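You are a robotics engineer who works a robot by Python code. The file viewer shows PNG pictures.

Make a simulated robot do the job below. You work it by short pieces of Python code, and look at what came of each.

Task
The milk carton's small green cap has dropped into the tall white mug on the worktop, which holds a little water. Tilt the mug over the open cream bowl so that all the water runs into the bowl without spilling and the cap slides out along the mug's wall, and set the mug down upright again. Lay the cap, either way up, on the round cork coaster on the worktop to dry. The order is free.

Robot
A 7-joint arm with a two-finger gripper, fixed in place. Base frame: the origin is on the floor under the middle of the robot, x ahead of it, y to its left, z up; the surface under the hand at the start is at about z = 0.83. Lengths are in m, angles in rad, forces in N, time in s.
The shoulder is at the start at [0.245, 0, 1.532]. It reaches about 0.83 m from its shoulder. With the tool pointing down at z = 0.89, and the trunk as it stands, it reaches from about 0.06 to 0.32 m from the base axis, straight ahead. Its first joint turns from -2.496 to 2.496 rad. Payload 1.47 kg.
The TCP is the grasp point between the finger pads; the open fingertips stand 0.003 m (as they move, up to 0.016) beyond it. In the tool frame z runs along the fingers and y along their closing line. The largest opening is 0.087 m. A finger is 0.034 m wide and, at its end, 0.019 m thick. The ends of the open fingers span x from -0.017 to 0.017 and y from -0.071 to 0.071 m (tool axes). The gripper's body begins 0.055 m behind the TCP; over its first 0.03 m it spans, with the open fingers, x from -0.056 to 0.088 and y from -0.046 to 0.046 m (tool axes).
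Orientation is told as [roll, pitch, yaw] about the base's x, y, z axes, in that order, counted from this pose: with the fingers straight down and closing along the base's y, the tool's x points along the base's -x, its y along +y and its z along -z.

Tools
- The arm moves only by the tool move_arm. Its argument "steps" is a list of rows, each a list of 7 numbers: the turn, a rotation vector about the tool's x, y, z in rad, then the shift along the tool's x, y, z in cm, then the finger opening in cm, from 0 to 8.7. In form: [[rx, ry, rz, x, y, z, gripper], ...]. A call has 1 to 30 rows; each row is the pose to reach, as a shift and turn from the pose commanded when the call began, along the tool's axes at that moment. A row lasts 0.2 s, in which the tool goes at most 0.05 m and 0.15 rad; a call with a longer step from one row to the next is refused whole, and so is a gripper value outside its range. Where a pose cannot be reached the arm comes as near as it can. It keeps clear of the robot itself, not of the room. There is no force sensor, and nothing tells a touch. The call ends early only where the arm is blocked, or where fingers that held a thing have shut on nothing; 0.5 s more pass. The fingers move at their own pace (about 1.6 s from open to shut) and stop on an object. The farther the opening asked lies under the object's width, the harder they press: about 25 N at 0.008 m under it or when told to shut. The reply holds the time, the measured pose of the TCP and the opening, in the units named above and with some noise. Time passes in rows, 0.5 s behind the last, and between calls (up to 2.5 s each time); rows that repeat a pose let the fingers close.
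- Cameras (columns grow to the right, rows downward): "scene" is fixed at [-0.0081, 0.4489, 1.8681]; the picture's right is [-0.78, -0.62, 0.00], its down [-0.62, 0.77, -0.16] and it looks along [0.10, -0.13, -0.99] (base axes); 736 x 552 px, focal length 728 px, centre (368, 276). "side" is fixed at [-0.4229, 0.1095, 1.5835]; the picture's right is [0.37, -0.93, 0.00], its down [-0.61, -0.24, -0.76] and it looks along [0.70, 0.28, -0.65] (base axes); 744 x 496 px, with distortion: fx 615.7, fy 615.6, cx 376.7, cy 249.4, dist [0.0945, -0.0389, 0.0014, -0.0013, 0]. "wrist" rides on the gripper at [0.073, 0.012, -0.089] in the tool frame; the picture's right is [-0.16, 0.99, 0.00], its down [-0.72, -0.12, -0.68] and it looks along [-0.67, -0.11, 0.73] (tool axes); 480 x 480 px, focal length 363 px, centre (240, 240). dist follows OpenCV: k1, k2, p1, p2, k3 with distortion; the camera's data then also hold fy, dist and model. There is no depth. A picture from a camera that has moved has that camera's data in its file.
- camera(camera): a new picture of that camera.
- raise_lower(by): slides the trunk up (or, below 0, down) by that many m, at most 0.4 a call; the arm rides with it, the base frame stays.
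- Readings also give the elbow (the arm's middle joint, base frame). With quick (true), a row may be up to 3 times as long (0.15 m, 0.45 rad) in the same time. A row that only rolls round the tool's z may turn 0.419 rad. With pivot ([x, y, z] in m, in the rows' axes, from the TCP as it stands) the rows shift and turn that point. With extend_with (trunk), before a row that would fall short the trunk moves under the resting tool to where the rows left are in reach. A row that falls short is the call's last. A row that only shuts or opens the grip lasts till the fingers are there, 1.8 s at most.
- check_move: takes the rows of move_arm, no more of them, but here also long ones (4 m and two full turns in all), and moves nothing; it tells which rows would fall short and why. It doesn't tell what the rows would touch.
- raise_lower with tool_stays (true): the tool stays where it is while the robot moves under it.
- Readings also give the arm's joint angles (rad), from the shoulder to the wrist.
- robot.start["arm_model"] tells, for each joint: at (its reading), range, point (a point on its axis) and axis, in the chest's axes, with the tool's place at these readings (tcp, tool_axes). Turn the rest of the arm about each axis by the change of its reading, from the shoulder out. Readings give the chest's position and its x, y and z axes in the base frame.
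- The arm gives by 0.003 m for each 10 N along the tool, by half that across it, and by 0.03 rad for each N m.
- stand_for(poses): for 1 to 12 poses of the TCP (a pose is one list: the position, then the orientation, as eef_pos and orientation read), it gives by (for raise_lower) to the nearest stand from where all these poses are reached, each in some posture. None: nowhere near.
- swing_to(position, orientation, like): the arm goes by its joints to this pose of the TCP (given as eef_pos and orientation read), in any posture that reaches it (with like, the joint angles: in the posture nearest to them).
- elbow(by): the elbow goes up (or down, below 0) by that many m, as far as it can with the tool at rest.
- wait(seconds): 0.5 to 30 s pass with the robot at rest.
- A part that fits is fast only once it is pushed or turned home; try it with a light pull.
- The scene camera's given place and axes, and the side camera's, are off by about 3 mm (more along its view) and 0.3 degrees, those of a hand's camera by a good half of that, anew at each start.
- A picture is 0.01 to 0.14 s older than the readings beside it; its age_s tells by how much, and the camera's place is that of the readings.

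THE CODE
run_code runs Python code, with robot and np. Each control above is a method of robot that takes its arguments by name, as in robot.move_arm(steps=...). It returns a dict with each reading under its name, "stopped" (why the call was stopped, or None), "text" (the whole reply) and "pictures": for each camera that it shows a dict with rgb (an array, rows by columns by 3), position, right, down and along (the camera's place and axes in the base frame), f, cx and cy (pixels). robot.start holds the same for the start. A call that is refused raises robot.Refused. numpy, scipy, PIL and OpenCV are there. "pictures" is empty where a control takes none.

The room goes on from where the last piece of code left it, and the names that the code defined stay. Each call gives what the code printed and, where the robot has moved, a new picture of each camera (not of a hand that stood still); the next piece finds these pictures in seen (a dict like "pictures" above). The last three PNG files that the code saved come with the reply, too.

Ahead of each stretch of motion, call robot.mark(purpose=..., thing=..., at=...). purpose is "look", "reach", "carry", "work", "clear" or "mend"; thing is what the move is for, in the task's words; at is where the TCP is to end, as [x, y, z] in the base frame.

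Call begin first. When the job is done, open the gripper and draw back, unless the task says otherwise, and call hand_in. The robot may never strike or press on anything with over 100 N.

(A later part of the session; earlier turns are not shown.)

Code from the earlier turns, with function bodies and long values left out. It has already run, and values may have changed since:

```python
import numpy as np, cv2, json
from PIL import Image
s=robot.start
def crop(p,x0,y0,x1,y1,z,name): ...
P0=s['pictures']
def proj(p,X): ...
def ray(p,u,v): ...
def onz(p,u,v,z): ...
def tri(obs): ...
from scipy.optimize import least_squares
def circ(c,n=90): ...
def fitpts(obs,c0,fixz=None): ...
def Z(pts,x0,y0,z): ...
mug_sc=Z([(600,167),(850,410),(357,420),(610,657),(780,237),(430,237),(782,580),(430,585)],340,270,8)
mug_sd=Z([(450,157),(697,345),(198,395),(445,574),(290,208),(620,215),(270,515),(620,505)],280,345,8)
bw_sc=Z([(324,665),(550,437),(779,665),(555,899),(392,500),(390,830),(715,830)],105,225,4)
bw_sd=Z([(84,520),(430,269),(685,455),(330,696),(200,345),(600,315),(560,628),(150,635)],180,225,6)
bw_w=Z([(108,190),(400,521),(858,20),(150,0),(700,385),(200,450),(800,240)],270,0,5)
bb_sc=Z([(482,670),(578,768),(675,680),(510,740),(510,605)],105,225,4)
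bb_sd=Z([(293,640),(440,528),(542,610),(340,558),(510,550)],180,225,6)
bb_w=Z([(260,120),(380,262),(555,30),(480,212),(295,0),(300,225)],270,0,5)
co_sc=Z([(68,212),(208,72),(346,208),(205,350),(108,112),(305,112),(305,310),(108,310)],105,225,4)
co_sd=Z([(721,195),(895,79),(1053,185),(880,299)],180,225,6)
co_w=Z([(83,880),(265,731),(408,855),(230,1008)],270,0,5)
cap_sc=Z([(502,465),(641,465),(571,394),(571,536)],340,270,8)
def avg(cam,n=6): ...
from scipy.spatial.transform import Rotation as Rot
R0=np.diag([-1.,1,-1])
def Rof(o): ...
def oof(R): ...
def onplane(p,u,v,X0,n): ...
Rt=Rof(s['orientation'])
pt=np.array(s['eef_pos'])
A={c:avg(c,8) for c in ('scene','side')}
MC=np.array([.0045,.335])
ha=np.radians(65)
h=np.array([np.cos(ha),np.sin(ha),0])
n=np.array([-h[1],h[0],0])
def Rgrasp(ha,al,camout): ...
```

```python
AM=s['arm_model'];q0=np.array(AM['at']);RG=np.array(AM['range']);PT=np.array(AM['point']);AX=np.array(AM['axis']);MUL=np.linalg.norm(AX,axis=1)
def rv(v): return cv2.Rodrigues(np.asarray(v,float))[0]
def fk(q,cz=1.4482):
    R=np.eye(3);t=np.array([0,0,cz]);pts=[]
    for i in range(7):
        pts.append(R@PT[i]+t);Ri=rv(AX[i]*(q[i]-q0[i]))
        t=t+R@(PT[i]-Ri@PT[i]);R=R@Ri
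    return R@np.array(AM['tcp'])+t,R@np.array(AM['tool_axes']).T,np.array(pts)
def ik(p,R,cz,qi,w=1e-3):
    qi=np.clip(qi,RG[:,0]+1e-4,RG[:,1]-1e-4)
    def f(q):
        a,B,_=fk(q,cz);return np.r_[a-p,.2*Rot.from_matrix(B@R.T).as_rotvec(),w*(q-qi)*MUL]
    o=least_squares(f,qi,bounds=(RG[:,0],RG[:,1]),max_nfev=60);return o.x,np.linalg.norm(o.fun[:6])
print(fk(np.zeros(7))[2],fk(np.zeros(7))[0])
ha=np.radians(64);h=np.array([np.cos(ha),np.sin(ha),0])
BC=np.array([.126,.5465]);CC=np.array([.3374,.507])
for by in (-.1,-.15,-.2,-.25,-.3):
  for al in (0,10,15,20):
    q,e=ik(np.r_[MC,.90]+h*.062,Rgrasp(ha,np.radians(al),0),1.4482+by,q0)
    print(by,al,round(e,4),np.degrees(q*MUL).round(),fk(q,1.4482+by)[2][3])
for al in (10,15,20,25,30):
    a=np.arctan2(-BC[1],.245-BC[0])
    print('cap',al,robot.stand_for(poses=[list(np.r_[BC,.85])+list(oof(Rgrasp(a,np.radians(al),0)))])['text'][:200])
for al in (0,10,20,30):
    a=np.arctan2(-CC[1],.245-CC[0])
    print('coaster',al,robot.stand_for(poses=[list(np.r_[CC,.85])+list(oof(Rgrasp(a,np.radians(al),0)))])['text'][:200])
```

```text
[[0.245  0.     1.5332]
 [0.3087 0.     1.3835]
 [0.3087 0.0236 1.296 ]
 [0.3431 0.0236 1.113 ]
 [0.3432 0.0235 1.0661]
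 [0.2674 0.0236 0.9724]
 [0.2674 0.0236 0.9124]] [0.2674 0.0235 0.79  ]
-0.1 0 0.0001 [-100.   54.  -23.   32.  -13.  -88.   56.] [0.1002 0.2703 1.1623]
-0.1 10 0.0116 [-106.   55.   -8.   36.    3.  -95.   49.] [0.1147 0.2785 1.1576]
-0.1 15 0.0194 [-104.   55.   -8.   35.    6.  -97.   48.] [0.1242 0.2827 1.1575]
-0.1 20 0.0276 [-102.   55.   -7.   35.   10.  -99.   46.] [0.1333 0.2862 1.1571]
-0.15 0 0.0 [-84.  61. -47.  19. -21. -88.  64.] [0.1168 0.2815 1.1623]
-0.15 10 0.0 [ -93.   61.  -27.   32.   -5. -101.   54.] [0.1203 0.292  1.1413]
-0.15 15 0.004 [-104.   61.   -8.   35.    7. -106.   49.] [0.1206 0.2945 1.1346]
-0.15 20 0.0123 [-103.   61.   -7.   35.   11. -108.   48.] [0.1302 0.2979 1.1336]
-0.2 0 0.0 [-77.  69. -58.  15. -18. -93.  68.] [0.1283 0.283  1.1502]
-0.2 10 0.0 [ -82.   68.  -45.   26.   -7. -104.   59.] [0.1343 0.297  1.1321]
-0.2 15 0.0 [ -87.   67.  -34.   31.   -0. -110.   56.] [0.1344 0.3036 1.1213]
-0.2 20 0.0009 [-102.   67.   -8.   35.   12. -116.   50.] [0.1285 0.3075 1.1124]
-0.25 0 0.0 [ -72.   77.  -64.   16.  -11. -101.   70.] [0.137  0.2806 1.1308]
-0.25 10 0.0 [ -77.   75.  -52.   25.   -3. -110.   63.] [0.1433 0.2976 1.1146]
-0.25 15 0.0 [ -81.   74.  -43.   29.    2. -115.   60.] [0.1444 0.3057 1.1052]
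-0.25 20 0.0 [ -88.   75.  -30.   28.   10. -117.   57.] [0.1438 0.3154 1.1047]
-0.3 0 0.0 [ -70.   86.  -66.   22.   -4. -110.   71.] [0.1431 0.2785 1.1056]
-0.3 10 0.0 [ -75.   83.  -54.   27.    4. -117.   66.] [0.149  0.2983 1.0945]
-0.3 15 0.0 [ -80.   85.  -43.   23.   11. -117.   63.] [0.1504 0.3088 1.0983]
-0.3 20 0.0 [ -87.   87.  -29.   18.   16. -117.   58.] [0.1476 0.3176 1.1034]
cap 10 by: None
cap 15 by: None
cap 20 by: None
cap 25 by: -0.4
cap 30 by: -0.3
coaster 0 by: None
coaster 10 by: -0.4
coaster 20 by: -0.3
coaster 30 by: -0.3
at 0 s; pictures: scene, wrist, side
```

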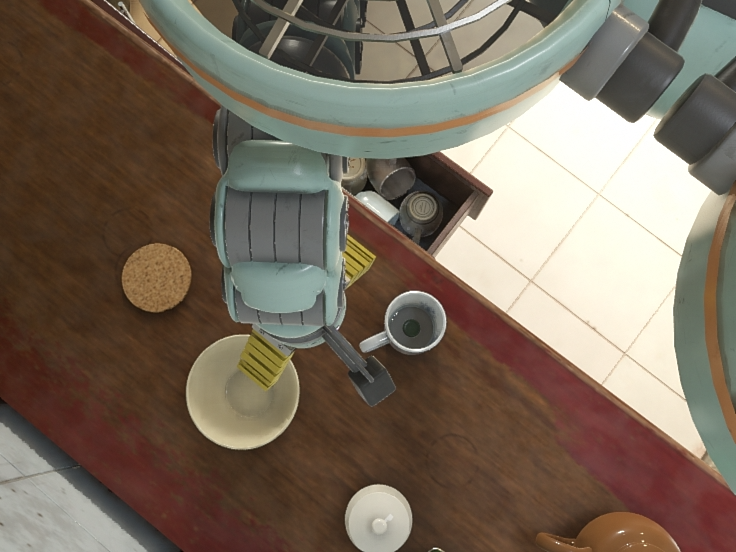

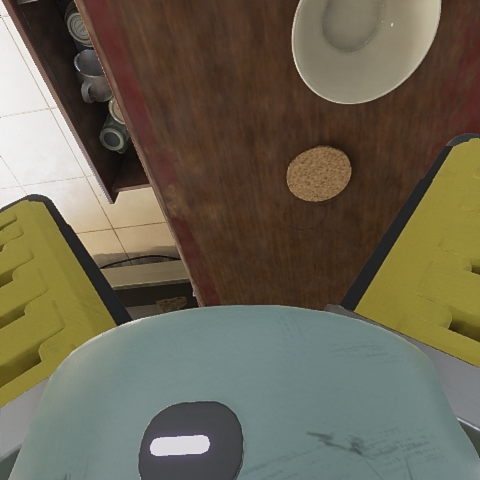

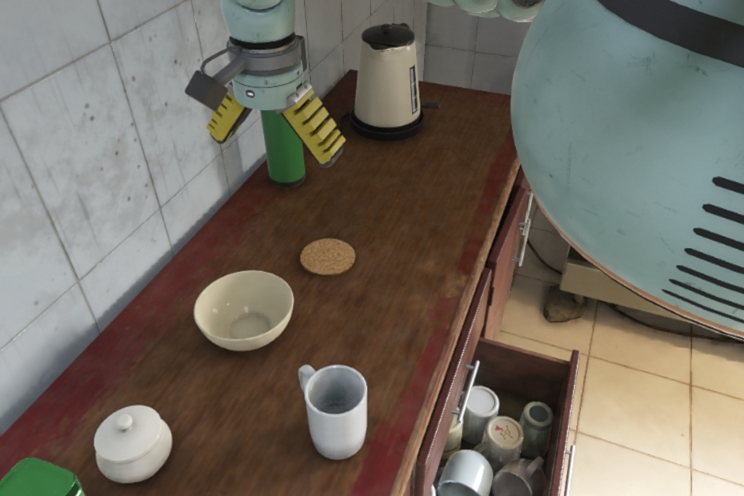

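```python
UP=np.array([0,0,1.]);ZT=.823;ZR=.9305
def hv(a): return np.array([np.cos(a),np.sin(a),0])
def pourpose(th,hang,lip,al=np.radians(5),rg=.061,zg=.899):
    hh=hv(hang);ax=np.cross(hh,UP)   # turn that lifts the handle
    Q=rv(ax*th)
    return np.array(lip)+Q@(hh*(rg+.0395)+UP*(zg-ZR)),Q@Rgrasp(hang,al,1)
def lipat(thd,hang):
    off=np.interp(thd,[40,50,60,70,80,90,100,130],[-.08,-.05,-.02,.003,.015,.022,.03,.033])
    z=np.interp(thd,[40,50,60,70,80,90,100,115,130],[1.0,.98,.96,.935,.918,.91,.91,.915,.93])
    return np.r_[BC,z]+hv(hang)*off
for by in (-.15,-.2,-.25,-.3):
  for hd in (64,78):
    cz=1.4482+by
    q,e=ik(np.r_[MC,.899]+h*.061,Rgrasp(ha,np.radians(5),1),cz,np.r_[q0[:6],-2.])
    print('by',by,'h',hd,'grasp',round(e,4),np.degrees(q*MUL).round())
    for thd in range(40,131,5):
        p,R=pourpose(np.radians(thd),np.radians(hd),lipat(thd,np.radians(hd)))
        q,e=ik(p,R,cz,q);pts=fk(q,cz)[2]
        if thd%15==10: print('  ',thd,round(e,4),np.degrees(q*MUL).round(),'elb',pts[3].round(3),'wr',pts[5].round(3),'tcp',p.round(3))
```

```text
by -0.15 h 64 grasp 0.0 [ -86.   59.  -41.   28.  -15.  -96. -122.]
   40 0.0002 [-100.   77.  -15.   32.  -30.  -85. -134.] elb [0.119 0.312 1.207] wr [0.088 0.468 1.19 ] tcp [0.134 0.562 1.04 ]
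   55 0.0047 [-102.   71.  -15.   29.  -44.  -69. -126.] elb [0.109 0.304 1.182] wr [0.089 0.46  1.152] tcp [0.147 0.59  1.034]
   70 0.0165 [-102.   64.  -18.   20.  -70.  -54. -102.] elb [0.102 0.29  1.149] wr [0.094 0.443 1.101] tcp [0.155 0.607 1.019]
   85 0.0198 [-100.   58.  -22.   -6. -113.  -60.  -54.] elb [0.101 0.279 1.126] wr [0.087 0.42  1.053] tcp [0.152 0.599 1.011]
   100 0.0251 [-101.   52.  -20.  -12. -130.  -74.  -39.] elb [0.105 0.267 1.1  ] wr [0.083 0.401 1.016] tcp [0.145 0.586 1.014]
   115 0.0334 [-102.   46.  -19.  -15. -141.  -89.  -33.] elb [0.108 0.254 1.079] wr [0.078 0.38  0.985] tcp [0.134 0.562 1.019]
   130 0.0459 [-102.   43.  -17.  -17. -150. -103.  -31.] elb [0.114 0.245 1.064] wr [0.08  0.364 0.963] tcp [0.123 0.54  1.027]
by -0.15 h 78 grasp 0.0 [ -86.   59.  -41.   28.  -15.  -96. -122.]
   40 0.0 [ -79.   76.  -43.   30.  -32.  -81. -142.] elb [0.155 0.31  1.212] wr [0.108 0.461 1.19 ] tcp [0.13  0.563 1.04 ]
   55 0.0 [ -84.   67.  -39.   34.  -46.  -66. -139.] elb [0.14  0.303 1.177] wr [0.107 0.457 1.152] tcp [0.136 0.594 1.034]
   70 0.0036 [-102.   62.  -14.   30.  -55.  -44. -124.] elb [0.114 0.293 1.14 ] wr [0.108 0.447 1.097] tcp [0.14  0.612 1.019]
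   85 0.0035 [ -99.   57.  -19.  -15. -131.  -53.  -39.] elb [0.118 0.286 1.121] wr [0.103 0.425 1.045] tcp [0.138 0.604 1.011]
   100 0.0083 [ -99.   50.  -17.  -17. -147.  -71.  -27.] elb [0.126 0.273 1.092] wr [0.102 0.405 1.005] tcp [0.135 0.589 1.014]
   115 0.0167 [ -99.   45.  -15.  -19. -156.  -88.  -22.] elb [0.132 0.26  1.07 ] wr [0.102 0.383 0.973] tcp [0.13  0.564 1.019]
   130 0.0303 [ -99.   41.  -14.  -20. -162. -103.  -21.] elb [0.139 0.251 1.056] wr [0.106 0.367 0.951] tcp [0.124 0.539 1.027]
by -0.2 h 64 grasp 0.0 [ -78.   67.  -53.   22.  -14. -100. -117.]
   40 0.0 [ -93.   84.  -26.   30.  -30.  -92. -133.] elb [0.128 0.313 1.192] wr [0.088 0.468 1.19 ] tcp [0.134 0.562 1.04 ]
   55 0.0 [ -96.   77.  -24.   33.  -45.  -78. -130.] elb [0.114 0.307 1.158] wr [0.086 0.464 1.152] tcp [0.147 0.59  1.034]
   70 0.0046 [-102.   70.  -18.   22.  -64.  -60. -110.] elb [0.099 0.297 1.128] wr [0.086 0.454 1.097] tcp [0.155 0.607 1.019]
   85 0.0048 [-102.   64.  -22.   -1. -103.  -60.  -67.] elb [0.092 0.284 1.101] wr [0.077 0.433 1.045] tcp [0.152 0.599 1.011]
   100 0.0071 [-102.   57.  -21.  -10. -125.  -74.  -46.] elb [0.095 0.275 1.073] wr [0.071 0.416 1.003] tcp [0.145 0.586 1.014]
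   115 0.013 [-103.   52.  -19.  -14. -138.  -89.  -37.] elb [0.099 0.263 1.049] wr [0.067 0.397 0.967] tcp [0.134 0.562 1.019]
   130 0.0239 [-103.   48.  -17.  -16. -148. -104.  -34.] elb [0.107 0.256 1.032] wr [0.07  0.383 0.942] tcp [0.123 0.54  1.027]
by -0.2 h 78 grasp 0.0 [ -78.   67.  -53.   22.  -14. -100. -117.]
   40 0.0 [ -77.   85.  -45.   28.  -27.  -86. -142.] elb [0.161 0.311 1.197] wr [0.108 0.461 1.19 ] tcp [0.13  0.563 1.04 ]
   55 0.0 [ -77.   76.  -48.   29.  -44.  -71. -137.] elb [0.15  0.304 1.165] wr [0.107 0.457 1.152] tcp [0.136 0.594 1.034]
   70 0.0 [ -85.   63.  -41.   36.  -62.  -55. -131.] elb [0.128 0.293 1.113] wr [0.106 0.45  1.096] tcp [0.14  0.612 1.019]
   85 0.0 [-102.   53.  -20.   43.  -78.  -42. -114.] elb [0.102 0.269 1.055] wr [0.101 0.428 1.043] tcp [0.138 0.604 1.011]
   100 0.0 [-104.   46.  -14.   16. -133.  -51.  -49.] elb [0.111 0.254 1.025] wr [0.097 0.411 0.999] tcp [0.135 0.589 1.014]
   115 0.0 [-104.   43.  -11.    3. -151.  -74.  -30.] elb [0.122 0.248 1.012] wr [0.094 0.396 0.957] tcp [0.13  0.564 1.019]
   130 0.0071 [-100.   46.  -14.  -19. -160. -103.  -23.] elb [0.131 0.262 1.024] wr [0.097 0.386 0.929] tcp [0.124 0.539 1.027]
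by -0.25 h 64 grasp 0.0 [ -74.   75.  -60.   22.   -9. -106. -114.]
   40 0.001 [-100.   91.  -15.   32.  -26.  -98. -139.] elb [0.122 0.312 1.17 ] wr [0.088 0.467 1.19 ] tcp [0.134 0.562 1.04 ]
   55 0.0 [-101.   80.  -16.   43.  -40.  -88. -140.] elb [0.109 0.309 1.124] wr [0.086 0.464 1.152] tcp [0.147 0.59  1.034]
   70 0.0 [-105.   73.  -13.   39.  -54.  -69. -129.] elb [0.096 0.299 1.087] wr [0.083 0.458 1.096] tcp [0.155 0.607 1.019]
   85 0.0 [-110.   63.  -11.   35.  -78.  -58. -107.] elb [0.08  0.278 1.045] wr [0.073 0.438 1.043] tcp [0.152 0.599 1.011]
   100 0.0 [-110.   57.  -14.   18. -112.  -62.  -71.] elb [0.08  0.264 1.016] wr [0.065 0.422 0.999] tcp [0.145 0.586 1.014]
   115 0.0 [-109.   52.  -13.    5. -133.  -78.  -49.] elb [0.087 0.256 0.996] wr [0.059 0.408 0.957] tcp [0.134 0.562 1.019]
   130 0.0046 [-104.   53.  -18.  -16. -146. -103.  -37.] elb [0.099 0.267 1.003] wr [0.06  0.401 0.926] tcp [0.123 0.54  1.027]
by -0.25 h 78 grasp 0.0 [ -74.   75.  -60.   22.   -9. -106. -114.]
   40 0.0 [ -79.   92.  -40.   30.  -21.  -94. -145.] elb [0.161 0.311 1.176] wr [0.108 0.461 1.19 ] tcp [0.13  0.563 1.04 ]
   55 0.0 [ -76.   84.  -49.   30.  -38.  -78. -140.] elb [0.155 0.305 1.146] wr [0.107 0.457 1.152] tcp [0.136 0.594 1.034]
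   70 0.0 [ -78.   69.  -51.   35.  -61.  -62. -134.] elb [0.138 0.294 1.095] wr [0.106 0.45  1.096] tcp [0.14  0.612 1.019]
   85 0.0 [ -86.   54.  -46.   49.  -81.  -48. -129.] elb [0.11  0.269 1.036] wr [0.101 0.428 1.043] tcp [0.138 0.604 1.011]
   100 0.0 [-107.   49.  -15.   45. -102.  -39.  -91.] elb [0.095 0.252 0.985] wr [0.097 0.411 0.999] tcp [0.135 0.589 1.014]
   115 0.0 [-110.   42.   -6.   28. -140.  -55.  -45.] elb [0.112 0.237 0.955] wr [0.094 0.396 0.957] tcp [0.13  0.564 1.019]
   130 0.0 [-109.   40.   -5.   14. -155.  -78.  -30.] elb [0.123 0.238 0.951] wr [0.093 0.393 0.923] tcp [0.124 0.539 1.027]
by -0.3 h 64 grasp 0.0 [ -72.   83.  -61.   26.   -2. -115. -112.]
   40 0.0078 [-100.   97.  -14.   33.  -25. -102. -142.] elb [0.124 0.307 1.15 ] wr [0.092 0.459 1.187] tcp [0.134 0.562 1.04 ]
   55 0.0015 [-101.   92.  -16.   30.  -37.  -87. -138.] elb [0.113 0.307 1.127] wr [0.087 0.463 1.151] tcp [0.147 0.59  1.034]
   70 0.0 [-103.   78.  -17.   45.  -52.  -77. -137.] elb [0.098 0.303 1.061] wr [0.083 0.458 1.096] tcp [0.155 0.607 1.019]
   85 0.0 [-109.   66.  -13.   53.  -67.  -65. -129.] elb [0.08  0.282 1.007] wr [0.073 0.438 1.043] tcp [0.152 0.599 1.011]
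   100 0.0 [-114.   59.   -9.   40.  -94.  -56.  -98.] elb [0.071 0.264 0.976] wr [0.065 0.422 0.999] tcp [0.145 0.586 1.014]
   115 0.0 [-115.   52.   -7.   28. -123.  -64.  -68.] elb [0.077 0.25  0.946] wr [0.059 0.408 0.957] tcp [0.134 0.562 1.019]
   130 0.0 [-113.   50.   -7.   14. -141.  -81.  -49.] elb [0.088 0.249 0.935] wr [0.057 0.405 0.923] tcp [0.123 0.54  1.027]
by -0.3 h 78 grasp 0.0 [ -72.   83.  -61.   26.   -2. -115. -112.]
   40 0.0001 [ -88.   98.  -26.   33.  -17. -101. -151.] elb [0.152 0.312 1.153] wr [0.108 0.461 1.19 ] tcp [0.13  0.563 1.04 ]
   55 0.0 [ -79.   90.  -43.   37.  -32.  -87. -146.] elb [0.153 0.308 1.118] wr [0.107 0.457 1.152] tcp [0.136 0.594 1.034]
   70 0.0 [ -77.   76.  -52.   43.  -54.  -71. -143.] elb [0.14  0.297 1.067] wr [0.106 0.45  1.096] tcp [0.14  0.612 1.019]
   85 0.0 [ -81.   59.  -54.   55.  -75.  -55. -142.] elb [0.112 0.272 1.013] wr [0.101 0.428 1.043] tcp [0.138 0.604 1.011]
   100 0.0 [ -95.   51.  -37.   64.  -85.  -40. -130.] elb [0.09  0.256 0.964] wr [0.097 0.411 0.999] tcp [0.135 0.589 1.014]
   115 0.0 [-113.   45.   -5.   45. -123.  -43.  -68.] elb [0.098 0.241 0.918] wr [0.094 0.396 0.957] tcp [0.13  0.564 1.019]
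   130 0.0 [-113.   41.   -0.   32. -148.  -62.  -39.] elb [0.117 0.236 0.902] wr [0.093 0.393 0.923] tcp [0.124 0.539 1.027]
at 0 s; pictures: none, as the robot has not moved
```

```python
CMD={'p':np.array(s['eef_pos']),'R':Rof(s['orientation']),'g':8.7}
def rows_of(poses):
    p0,Rc=CMD['p'],CMD['R']
    return [[float(v) for v in np.r_[Rot.from_matrix(Rc.T@R).as_rotvec(),Rc.T@(p-p0)*100,g]] for p,R,g in poses]
def go(poses,**k):
    r=robot.move_arm(steps=rows_of(poses),**k)
    CMD.update(p=poses[-1][0].copy(),R=poses[-1][1].copy(),g=poses[-1][2])
    print(r['text']);print('stopped',r['stopped'],'err mm',(np.array(r['eef_pos'])-CMD['p'])*1000,'deg',np.degrees(Rot.from_matrix(Rof(r['orientation'])@CMD['R'].T).as_rotvec()))
    return r
def chk(poses):
    t=robot.check_move(steps=rows_of(poses))['text'];print(t);return t
def ease(n,a=.2):
    t=(np.arange(n)+.5)/n;v=np.minimum(1,np.minimum(t,1-t)/a);c=np.cumsum(v);return c/c[-1]
def line(p1,R1,g1,n,frm=None,a=.2):
    p0,Ra,g0=frm or (CMD['p'],CMD['R'],CMD['g'])
    w=Rot.from_matrix(R1@Ra.T).as_rotvec()
    return [(p0+(np.array(p1)-p0)*t,rv(w*t)@Ra,g0+(g1-g0)*t) for t in ease(n,a)]
L=line([.06,.395,1.231],Rof([0,0,np.radians(160)]),4.5,23,a=.15)
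t=chk(L)
```

```text
every row is in reach
at 0 s; pictures: scene, wrist, side
```

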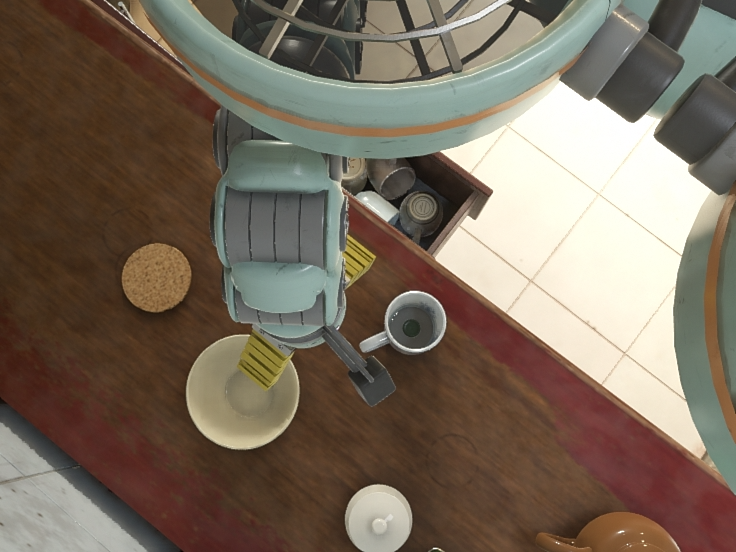

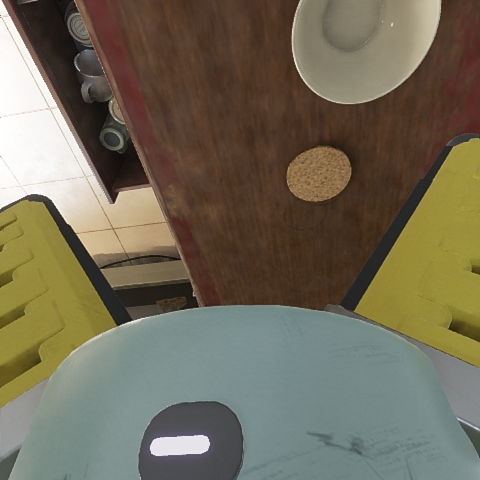

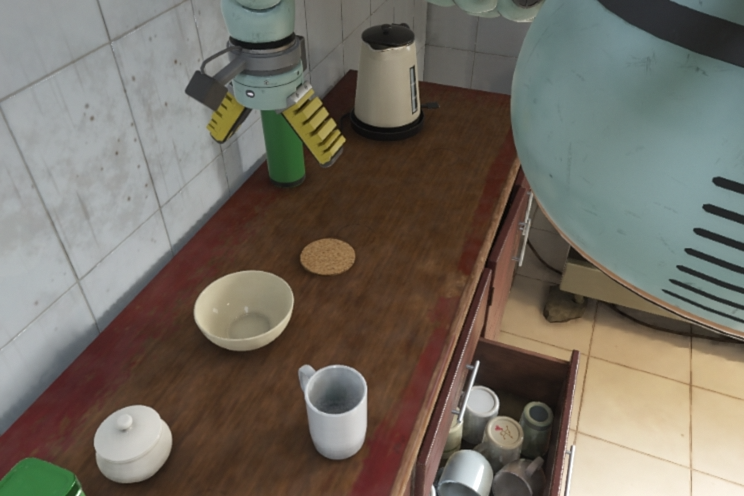

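```python
AL=np.radians(5)
G=np.r_[MC,.899]+h*.061
robot.mark(purpose='reach',thing='tall white mug',at=G.tolist())
r=go(L)
r=robot.raise_lower(by=-.24);print(r['text'])
```

```text
time: 5.3
eef_pos: [0.0592, 0.3945, 1.2311]
orientation: [-0.005, 0.001, 2.789]
finger_gap: 0.0467
joint angles: [-1.052, 0.538, -0.63, 0.11, 0.044, -0.672, -0.456]
elbow: [0.1701, 0.2819, 1.4203]
joints allow a turn about the tool's z of: [3.491, -2.443]
trunk travel left (down, up): [-0.822, 0.418]
chest position: [0.0, -0.0013, 1.4456]
chest axes: [[1.0, 0.0, 0.0], [0.0, 1.0, -0.0001], [0.0, 0.0001, 1.0]]
stopped None err mm [-0.8 -0.5  0.1] deg [ 0.2493 -0.1523 -0.2019]
time: 9.3
eef_pos: [0.0598, 0.3954, 0.9903]
orientation: [-0.005, 0.003, 2.787]
finger_gap: 0.0467
joint angles: [-1.056, 0.529, -0.632, 0.112, 0.016, -0.675, -0.461]
elbow: [0.1695, 0.2803, 1.1803]
trunk travel left (down, up): [-0.582, 0.658]
chest position: [0.0001, -0.0009, 1.2076]
chest axes: [[1.0, 0.0, 0.0], [0.0, 1.0, 0.0], [0.0, 0.0, 1.0]]
at 9 s; pictures: scene, wrist, side
```

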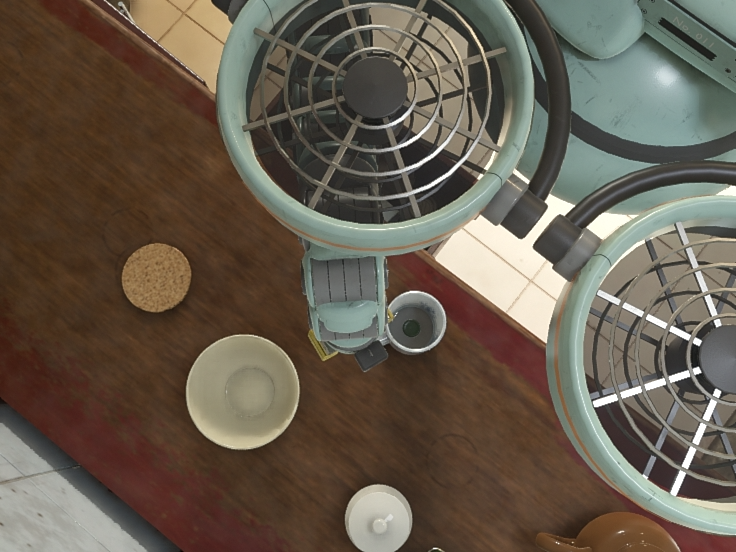

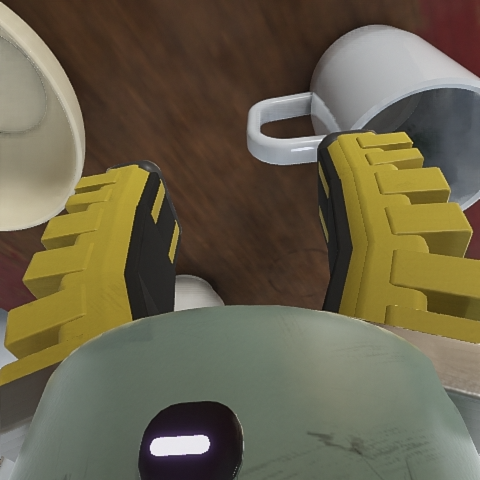

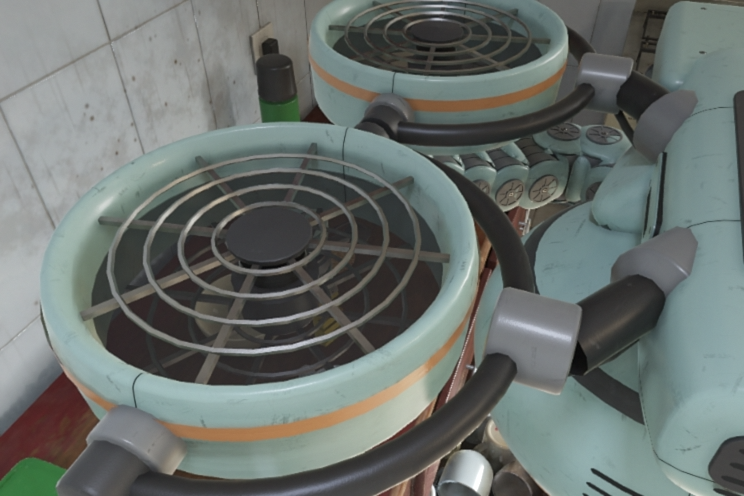

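```python
from PIL import ImageDraw
CMD['p']=CMD['p']+[0,0,-.24]
W1=seen['wrist'];r1=r
def overlay(p,curves,box,z,name):
    x0,y0,x1,y1=box
    im=Image.fromarray(p['rgb']).crop(box).resize(((x1-x0)*z,(y1-y0)*z),Image.BICUBIC);d=ImageDraw.Draw(im)
    for c,col in curves:
        for u,v in proj(p,c):
            u=(u-x0)*z;v=(v-y0)*z
            if abs(u)<1e4 and abs(v)<1e4: d.ellipse([u-1.5,v-1.5,u+1.5,v+1.5],fill=col)
    im.save(name)
nn=np.array([-h[1],h[0],0])
overlay(W1,[(circ([*MC,ZR,.0395]),'red'),(circ([*MC,.85,.0395]),'blue')],(230,10,480,220),5,'a.png')
overlay(W1,[(circ([*BC,.8915,.0755],200),'red'),(circ([*BC,.833,.034]),'blue')],(0,0,240,340),3,'b.png')
```

```text
at 9 s; pictures: a.png, b.png
```

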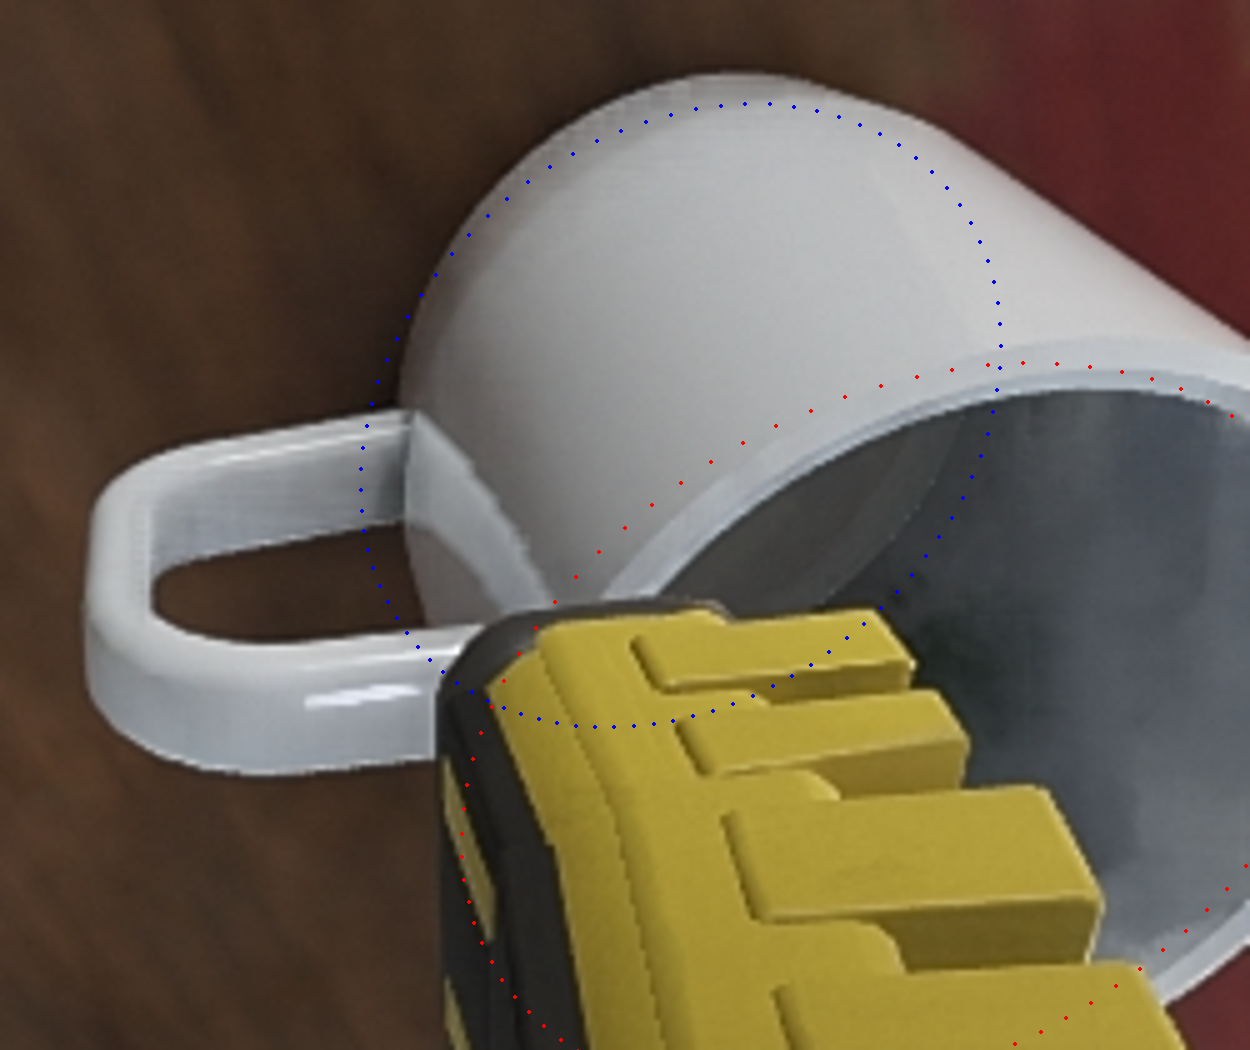

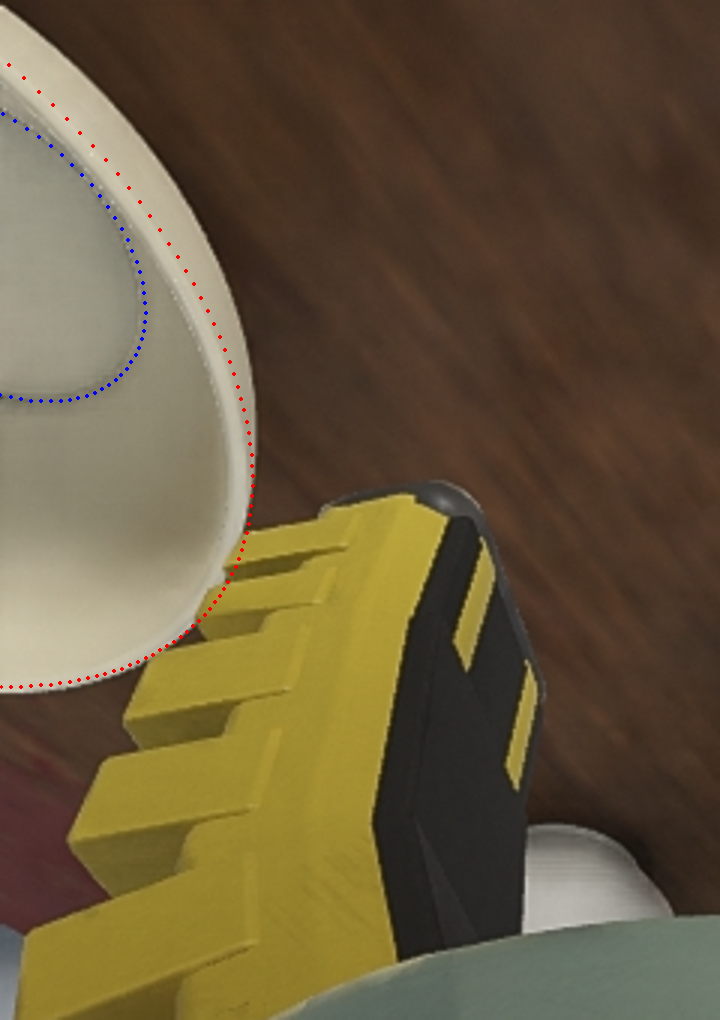

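```python
def avgw(n=8):
    rs=[robot.camera(camera='wrist') for _ in range(n)];ims=[x['pictures']['wrist'] for x in rs]
    p=dict(ims[-1]);p['rgb']=np.mean([i['rgb'].astype(float) for i in ims],0).round().astype(np.uint8)
    for k in ('position','right','down','along'): p[k]=np.mean([i[k] for i in ims],0)
    print('cam sd',np.std([i['position'] for i in ims],0),np.std([i['along'] for i in ims],0))
    p['last']=ims[-1];p['r']=rs[-1]
    return p
W1a=avgw();print(W1a['position'],W1['position'],W1a['along'],W1['along']);print(W1a['r']['text'])
mug_w=Z([(603,597),(700,493),(850,395),(1000,347),(1100,338),(1240,352),(1245,945),(1165,1007)],230,10,5)
print(fitpts([(W1,mug_w)],[0,.33,.93,.04],fixz=ZR))
print(fitpts([(W1,mug_w),(P0['scene'],mug_sc),(P0['side'],mug_sd)],[0,.33,.93,.04]))
print(fitpts([(W1,mug_w),(P0['scene'],mug_sc)],[0,.33,.93,.04]))
M3=np.r_[MC,0]
for nm,sg,pts in [('near',-1,[(410,412),(200,445),(130,468),(92,520),(85,620),(130,665),(220,695),(420,690),(152,600),(152,510),(190,475),(230,645),(480,625)]),('far',1,[(90,700),(160,752),(260,774),(430,758),(400,522),(200,560)])]:
    for u,v in pts:
        X=onplane(W1,230+u/5,10+v/5,M3+sg*nn*.006,nn);print(nm,(u,v),round((X-M3)@h,4),round(X[2],4))
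Rt=Rof(r1['orientation']);pt=np.array(r1['eef_pos'])
WT={'position':np.array([.073,.012,-.089]),'f':363.4,'cx':240,'cy':240}
Rs=Rof(s['orientation'])
for k in ('right','down','along'): WT[k]=Rs.T@P0['wrist'][k]
print(Rs.T@(P0['wrist']['position']-s['eef_pos']),Rt.T@(W1a['position']-pt))
for u,v in [(445,515),(408,622),(373,822),(397,960),(475,517),(432,625),(414,820),(440,950),(430,482)]:
    print((u,v),onplane(WT,u/3,v/3,[.017,0,0],np.array([1.,0,0])),onplane(WT,u/3,v/3,[.012,0,0],np.array([1.,0,0])))
```

```text
cam sd [0. 0. 0.] [0. 0. 0.]
[0.1238 0.3582 1.0809] [0.1238 0.3582 1.0809] [-0.592   0.3358 -0.7326] [-0.592   0.3358 -0.7326]
taken
(array([0.0019, 0.3298, 0.903 , 0.0414]), array([-0.3,  0.1,  0.3,  0.1, -0.2, -0. , -0.2,  0.2]))
(array([0.0038, 0.3338, 0.933 , 0.0402]), array([-1.6, -0.3,  1.1,  1.8,  2.1,  3. ,  2.4,  2.1, -1.7, -2. ,  1.1,  0.4, -1.7, -0.3, -1.2,  1.3, -1.3, -0.9, -0.2,  0.2, -0.5, -2.5, -0.6, -0.6]))
(array([0.005 , 0.3343, 0.9352, 0.0405]), array([-1.8, -0.5,  0.9,  1.6,  1.9,  2.7,  1.1,  0.7, -2.6, -1.3, -0.2,  0.7, -1.7, -1.8, -0.4,  0.7]))
near (410, 412) 0.0334 0.8474
near (200, 445) 0.0604 0.8541
near (130, 468) 0.0694 0.86
near (92, 520) 0.0742 0.8743
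near (85, 620) 0.0753 0.8994
near (130, 665) 0.0708 0.9098
near (220, 695) 0.062 0.9169
near (420, 690) 0.0423 0.918
near (152, 600) 0.068 0.8955
near (152, 510) 0.0671 0.8725
near (190, 475) 0.0621 0.8631
near (230, 645) 0.0603 0.9066
near (480, 625) 0.0343 0.9051
far (90, 700) 0.0753 0.8949
far (160, 752) 0.0678 0.907
far (260, 774) 0.0574 0.9125
far (430, 758) 0.0393 0.911
far (400, 522) 0.0345 0.8529
far (200, 560) 0.0608 0.8608
[ 0.0732  0.0102 -0.0886] [ 0.0732  0.0122 -0.0904]
(445, 515) [ 0.017  -0.0257  0.0081] [ 0.012  -0.029   0.0168]
(408, 622) [ 0.017  -0.0258 -0.0099] [ 0.012  -0.0291 -0.0028]
(373, 822) [ 0.017  -0.0231 -0.0346] [ 0.012  -0.0262 -0.0298]
(397, 960) [ 0.017  -0.0183 -0.0474] [ 0.012  -0.0211 -0.0437]
(475, 517) [ 0.017  -0.0222  0.0069] [ 0.012  -0.0253  0.0154]
(432, 625) [ 0.017  -0.0233 -0.0108] [ 0.012  -0.0264 -0.0038]
(414, 820) [ 0.017  -0.0198 -0.0349] [ 0.012  -0.0227 -0.0301]
(440, 950) [ 0.017  -0.0155 -0.0469] [ 0.012  -0.018  -0.0432]
(430, 482) [ 0.017  -0.0288  0.0155] [ 0.012  -0.0324  0.0249]
at 9 s; pictures: none, as the robot has not moved
```

```python
MC2=np.array([.0045,.3315])
L=line(np.r_[MC2,.96]+h*.064,Rgrasp(ha,AL,1),2.6,14)
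t=chk(L)
if 'every row' in t: r=go(L)
```

```text
every row is in reach
time: 12.5
eef_pos: [0.0316, 0.3892, 0.9605]
orientation: [0.002, -0.094, -2.026]
finger_gap: 0.0288
joint angles: [-1.187, 0.557, -0.555, 0.045, 0.178, -0.609, -1.92]
elbow: [0.1526, 0.2891, 1.1793]
joints allow a turn about the tool's z of: [4.887, -1.047]
trunk travel left (down, up): [-0.582, 0.658]
chest position: [0.0001, -0.0009, 1.2076]
chest axes: [[1.0, 0.0, 0.0], [0.0, 1.0, 0.0], [0.0, 0.0, 1.0]]
stopped None err mm [-0.9558  0.1772  0.5   ] deg [-0.3967  0.0668 -0.0709]
at 12 s; pictures: scene, wrist, side
```

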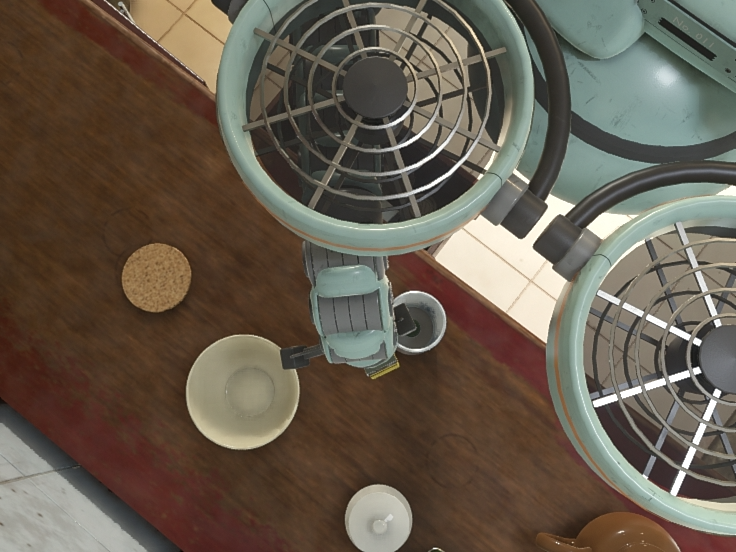

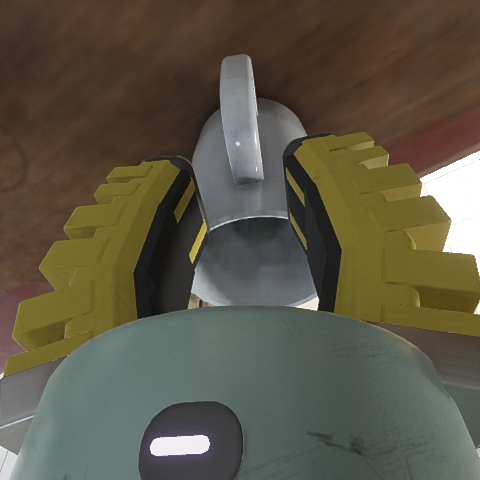

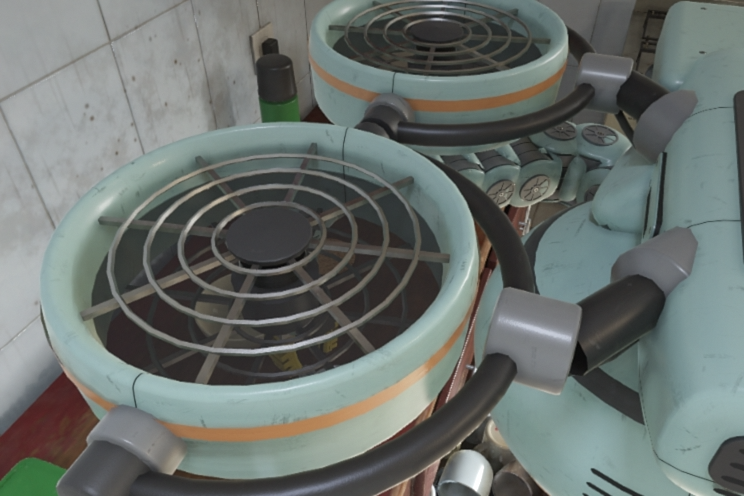

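```python
W2=seen['wrist'];r2=r
def handle(mc,a,side,zt=.916,zb=.848,ro=.076):
    pr=[(.04,zt),(.062,zt),(.072,zt-.005),(ro,zt-.015),(ro,zb+.022),(.072,zb+.011),(.062,zb+.005),(.04,zb)]
    pr=np.array(pr);t=np.linspace(0,len(pr)-1,50);rr=np.interp(t,range(len(pr)),pr[:,0]);zz=np.interp(t,range(len(pr)),pr[:,1])
    return np.r_[mc,0]+np.outer(rr,hv(a))+np.outer(zz,UP)+side*hv(a+np.pi/2)
cur=[(circ([*MC2,.932,.0397],200),'red'),(handle(MC2,ha,.0065),'blue'),(handle(MC2,ha,-.0065),'green')]
overlay(W2,cur,(150,40,370,320),4,'a.png');overlay(W1,cur,(230,10,480,220),5,'b.png')
crop(W2,100,110,400,330,4,'c.png')
```

```text
at 12 s; pictures: a.png, b.png, c.png
```

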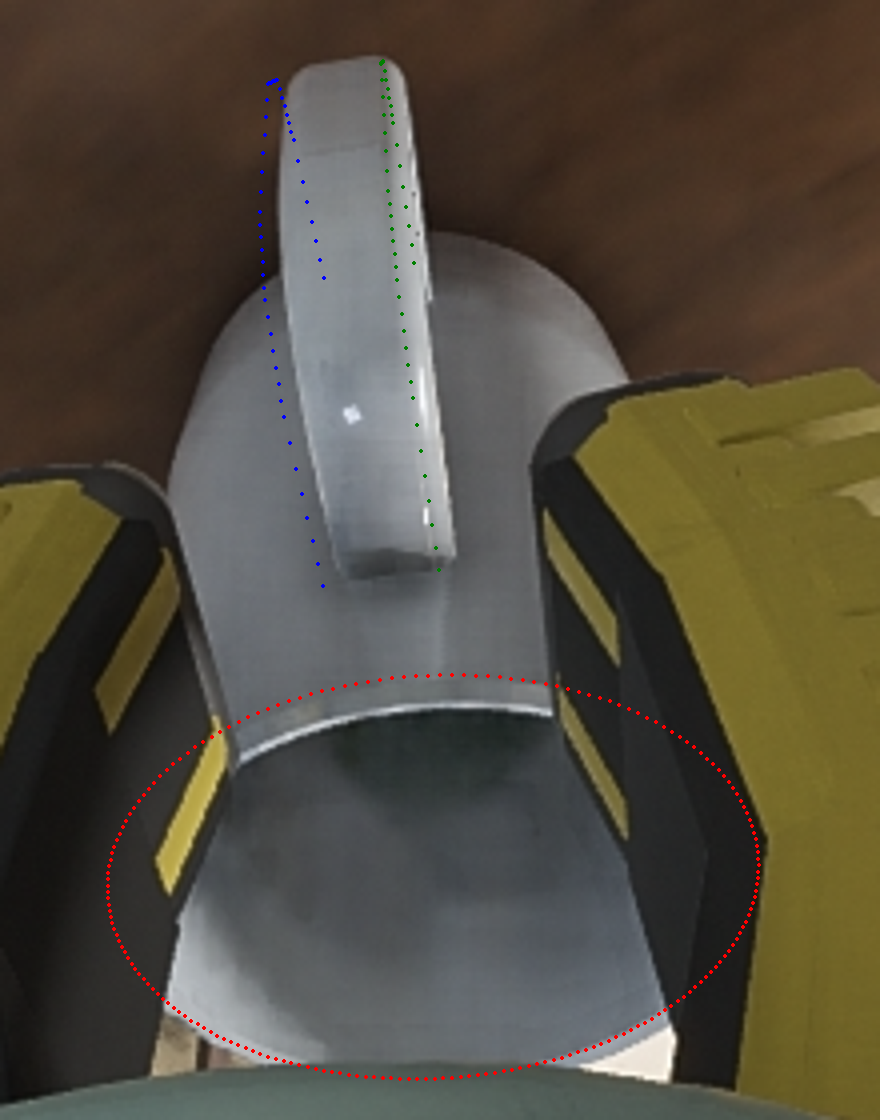

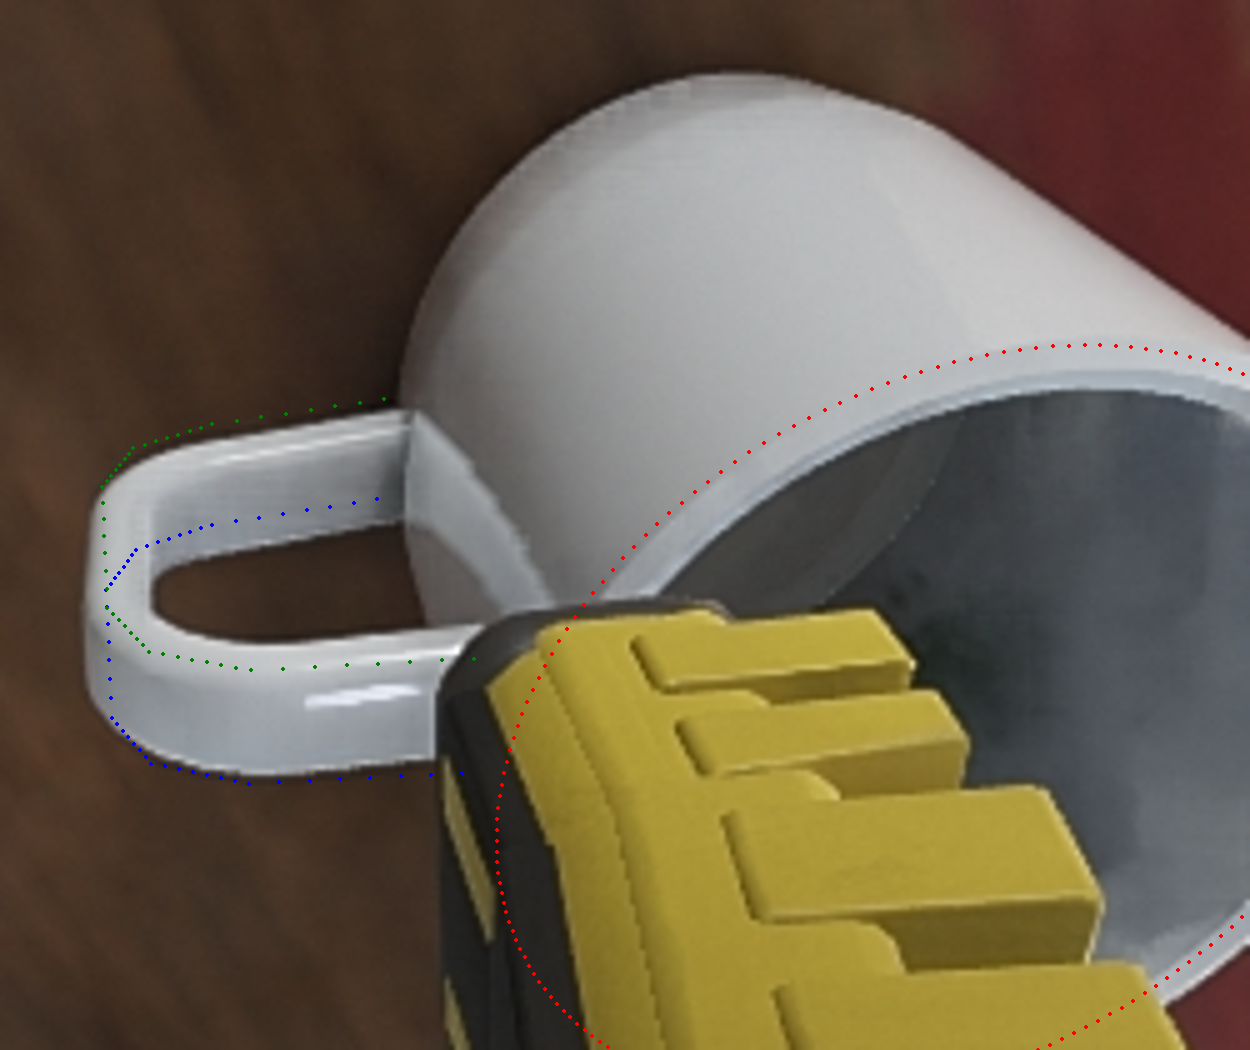

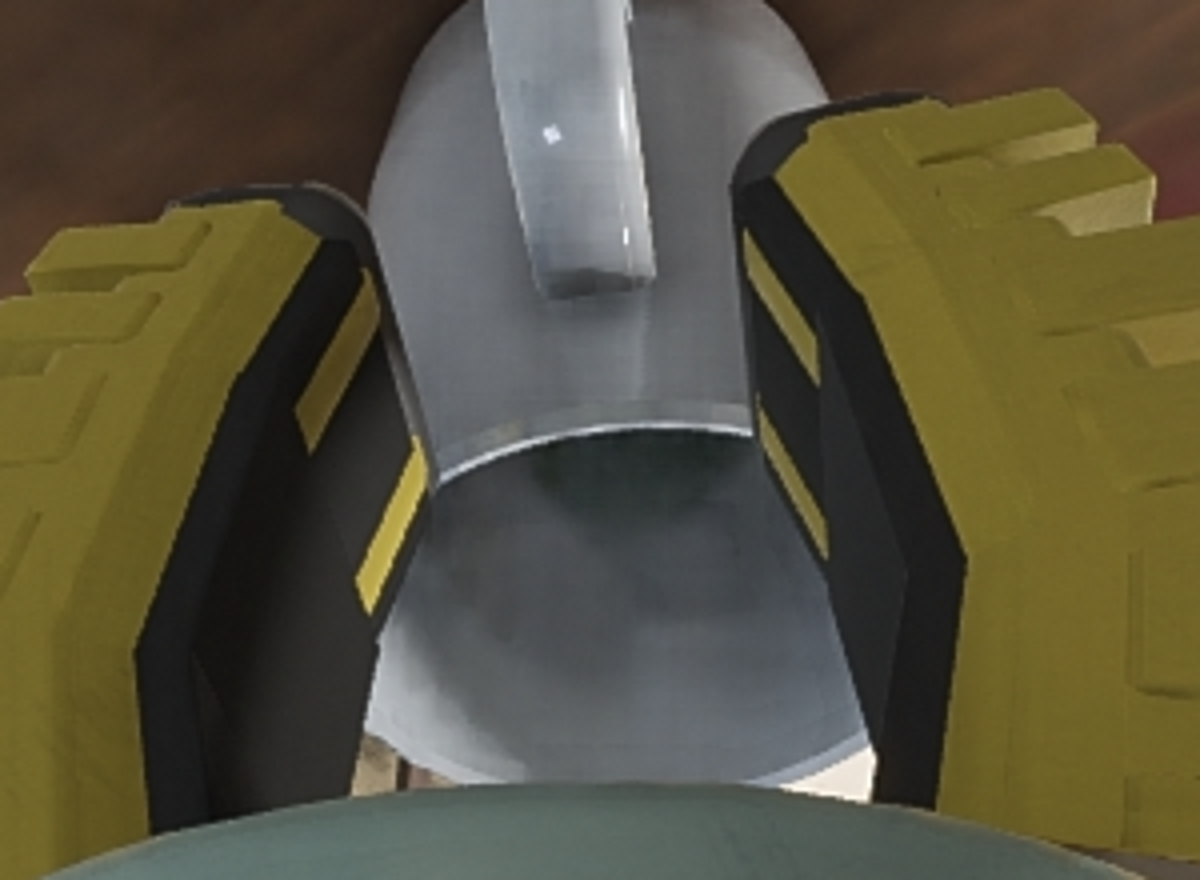

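```python
ex=np.array([1.,0,0])
for nm,x,pts in [('Lnear',.017,[(357,240),(268,383),(193,650),(208,815)]),('Rnear',.017,[(738,190),(822,305),(908,568),(878,795)]),('Lfar',-.017,[(433,520),(377,645),(357,760)]),('Rfar',-.017,[(757,465),(828,595),(875,755)])]:
    for u,v in pts: print(nm,(u,v),onplane(WT,100+u/4,110+v/4,[x,0,0],ex))
print(proj(WT,[[0,0,0],[0,0,.013],[0,0,.045],[-.02,0,.045]]))
print(W2['position'],Rof(r2['orientation']).T@(W2['position']-r2['eef_pos']),CMD['R'].T@(W2['position']-CMD['p']))
```

```text
Lnear (357, 240) [ 0.017  -0.0124  0.0057]
Lnear (268, 383) [ 0.017  -0.0168 -0.011 ]
Lnear (193, 650) [ 0.017  -0.0175 -0.035 ]
Lnear (208, 815) [ 0.017  -0.0145 -0.0463]
Rnear (738, 190) [0.017  0.0163 0.0052]
Rnear (822, 305) [ 0.017   0.0203 -0.0104]
Rnear (908, 568) [ 0.017   0.0216 -0.0349]
Rnear (878, 795) [ 0.017   0.0178 -0.0489]
Lfar (433, 520) [-0.017  -0.0144  0.0111]
Lfar (377, 645) [-0.017  -0.0184 -0.0041]
Lfar (357, 760) [-0.017  -0.0189 -0.0165]
Rfar (757, 465) [-0.017   0.0162  0.0134]
Rfar (828, 595) [-0.017   0.0204 -0.0041]
Rfar (875, 755) [-0.017   0.0216 -0.021 ]
[[238.7653 219.8802]
 [238.814  195.6997]
 [238.9073 149.3897]
 [246.105  189.3617]]
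[0.078  0.4544 1.0418] [ 0.071   0.0132 -0.0883] [ 0.0713  0.0122 -0.0883]
at 12 s; pictures: none, as the robot has not moved
```

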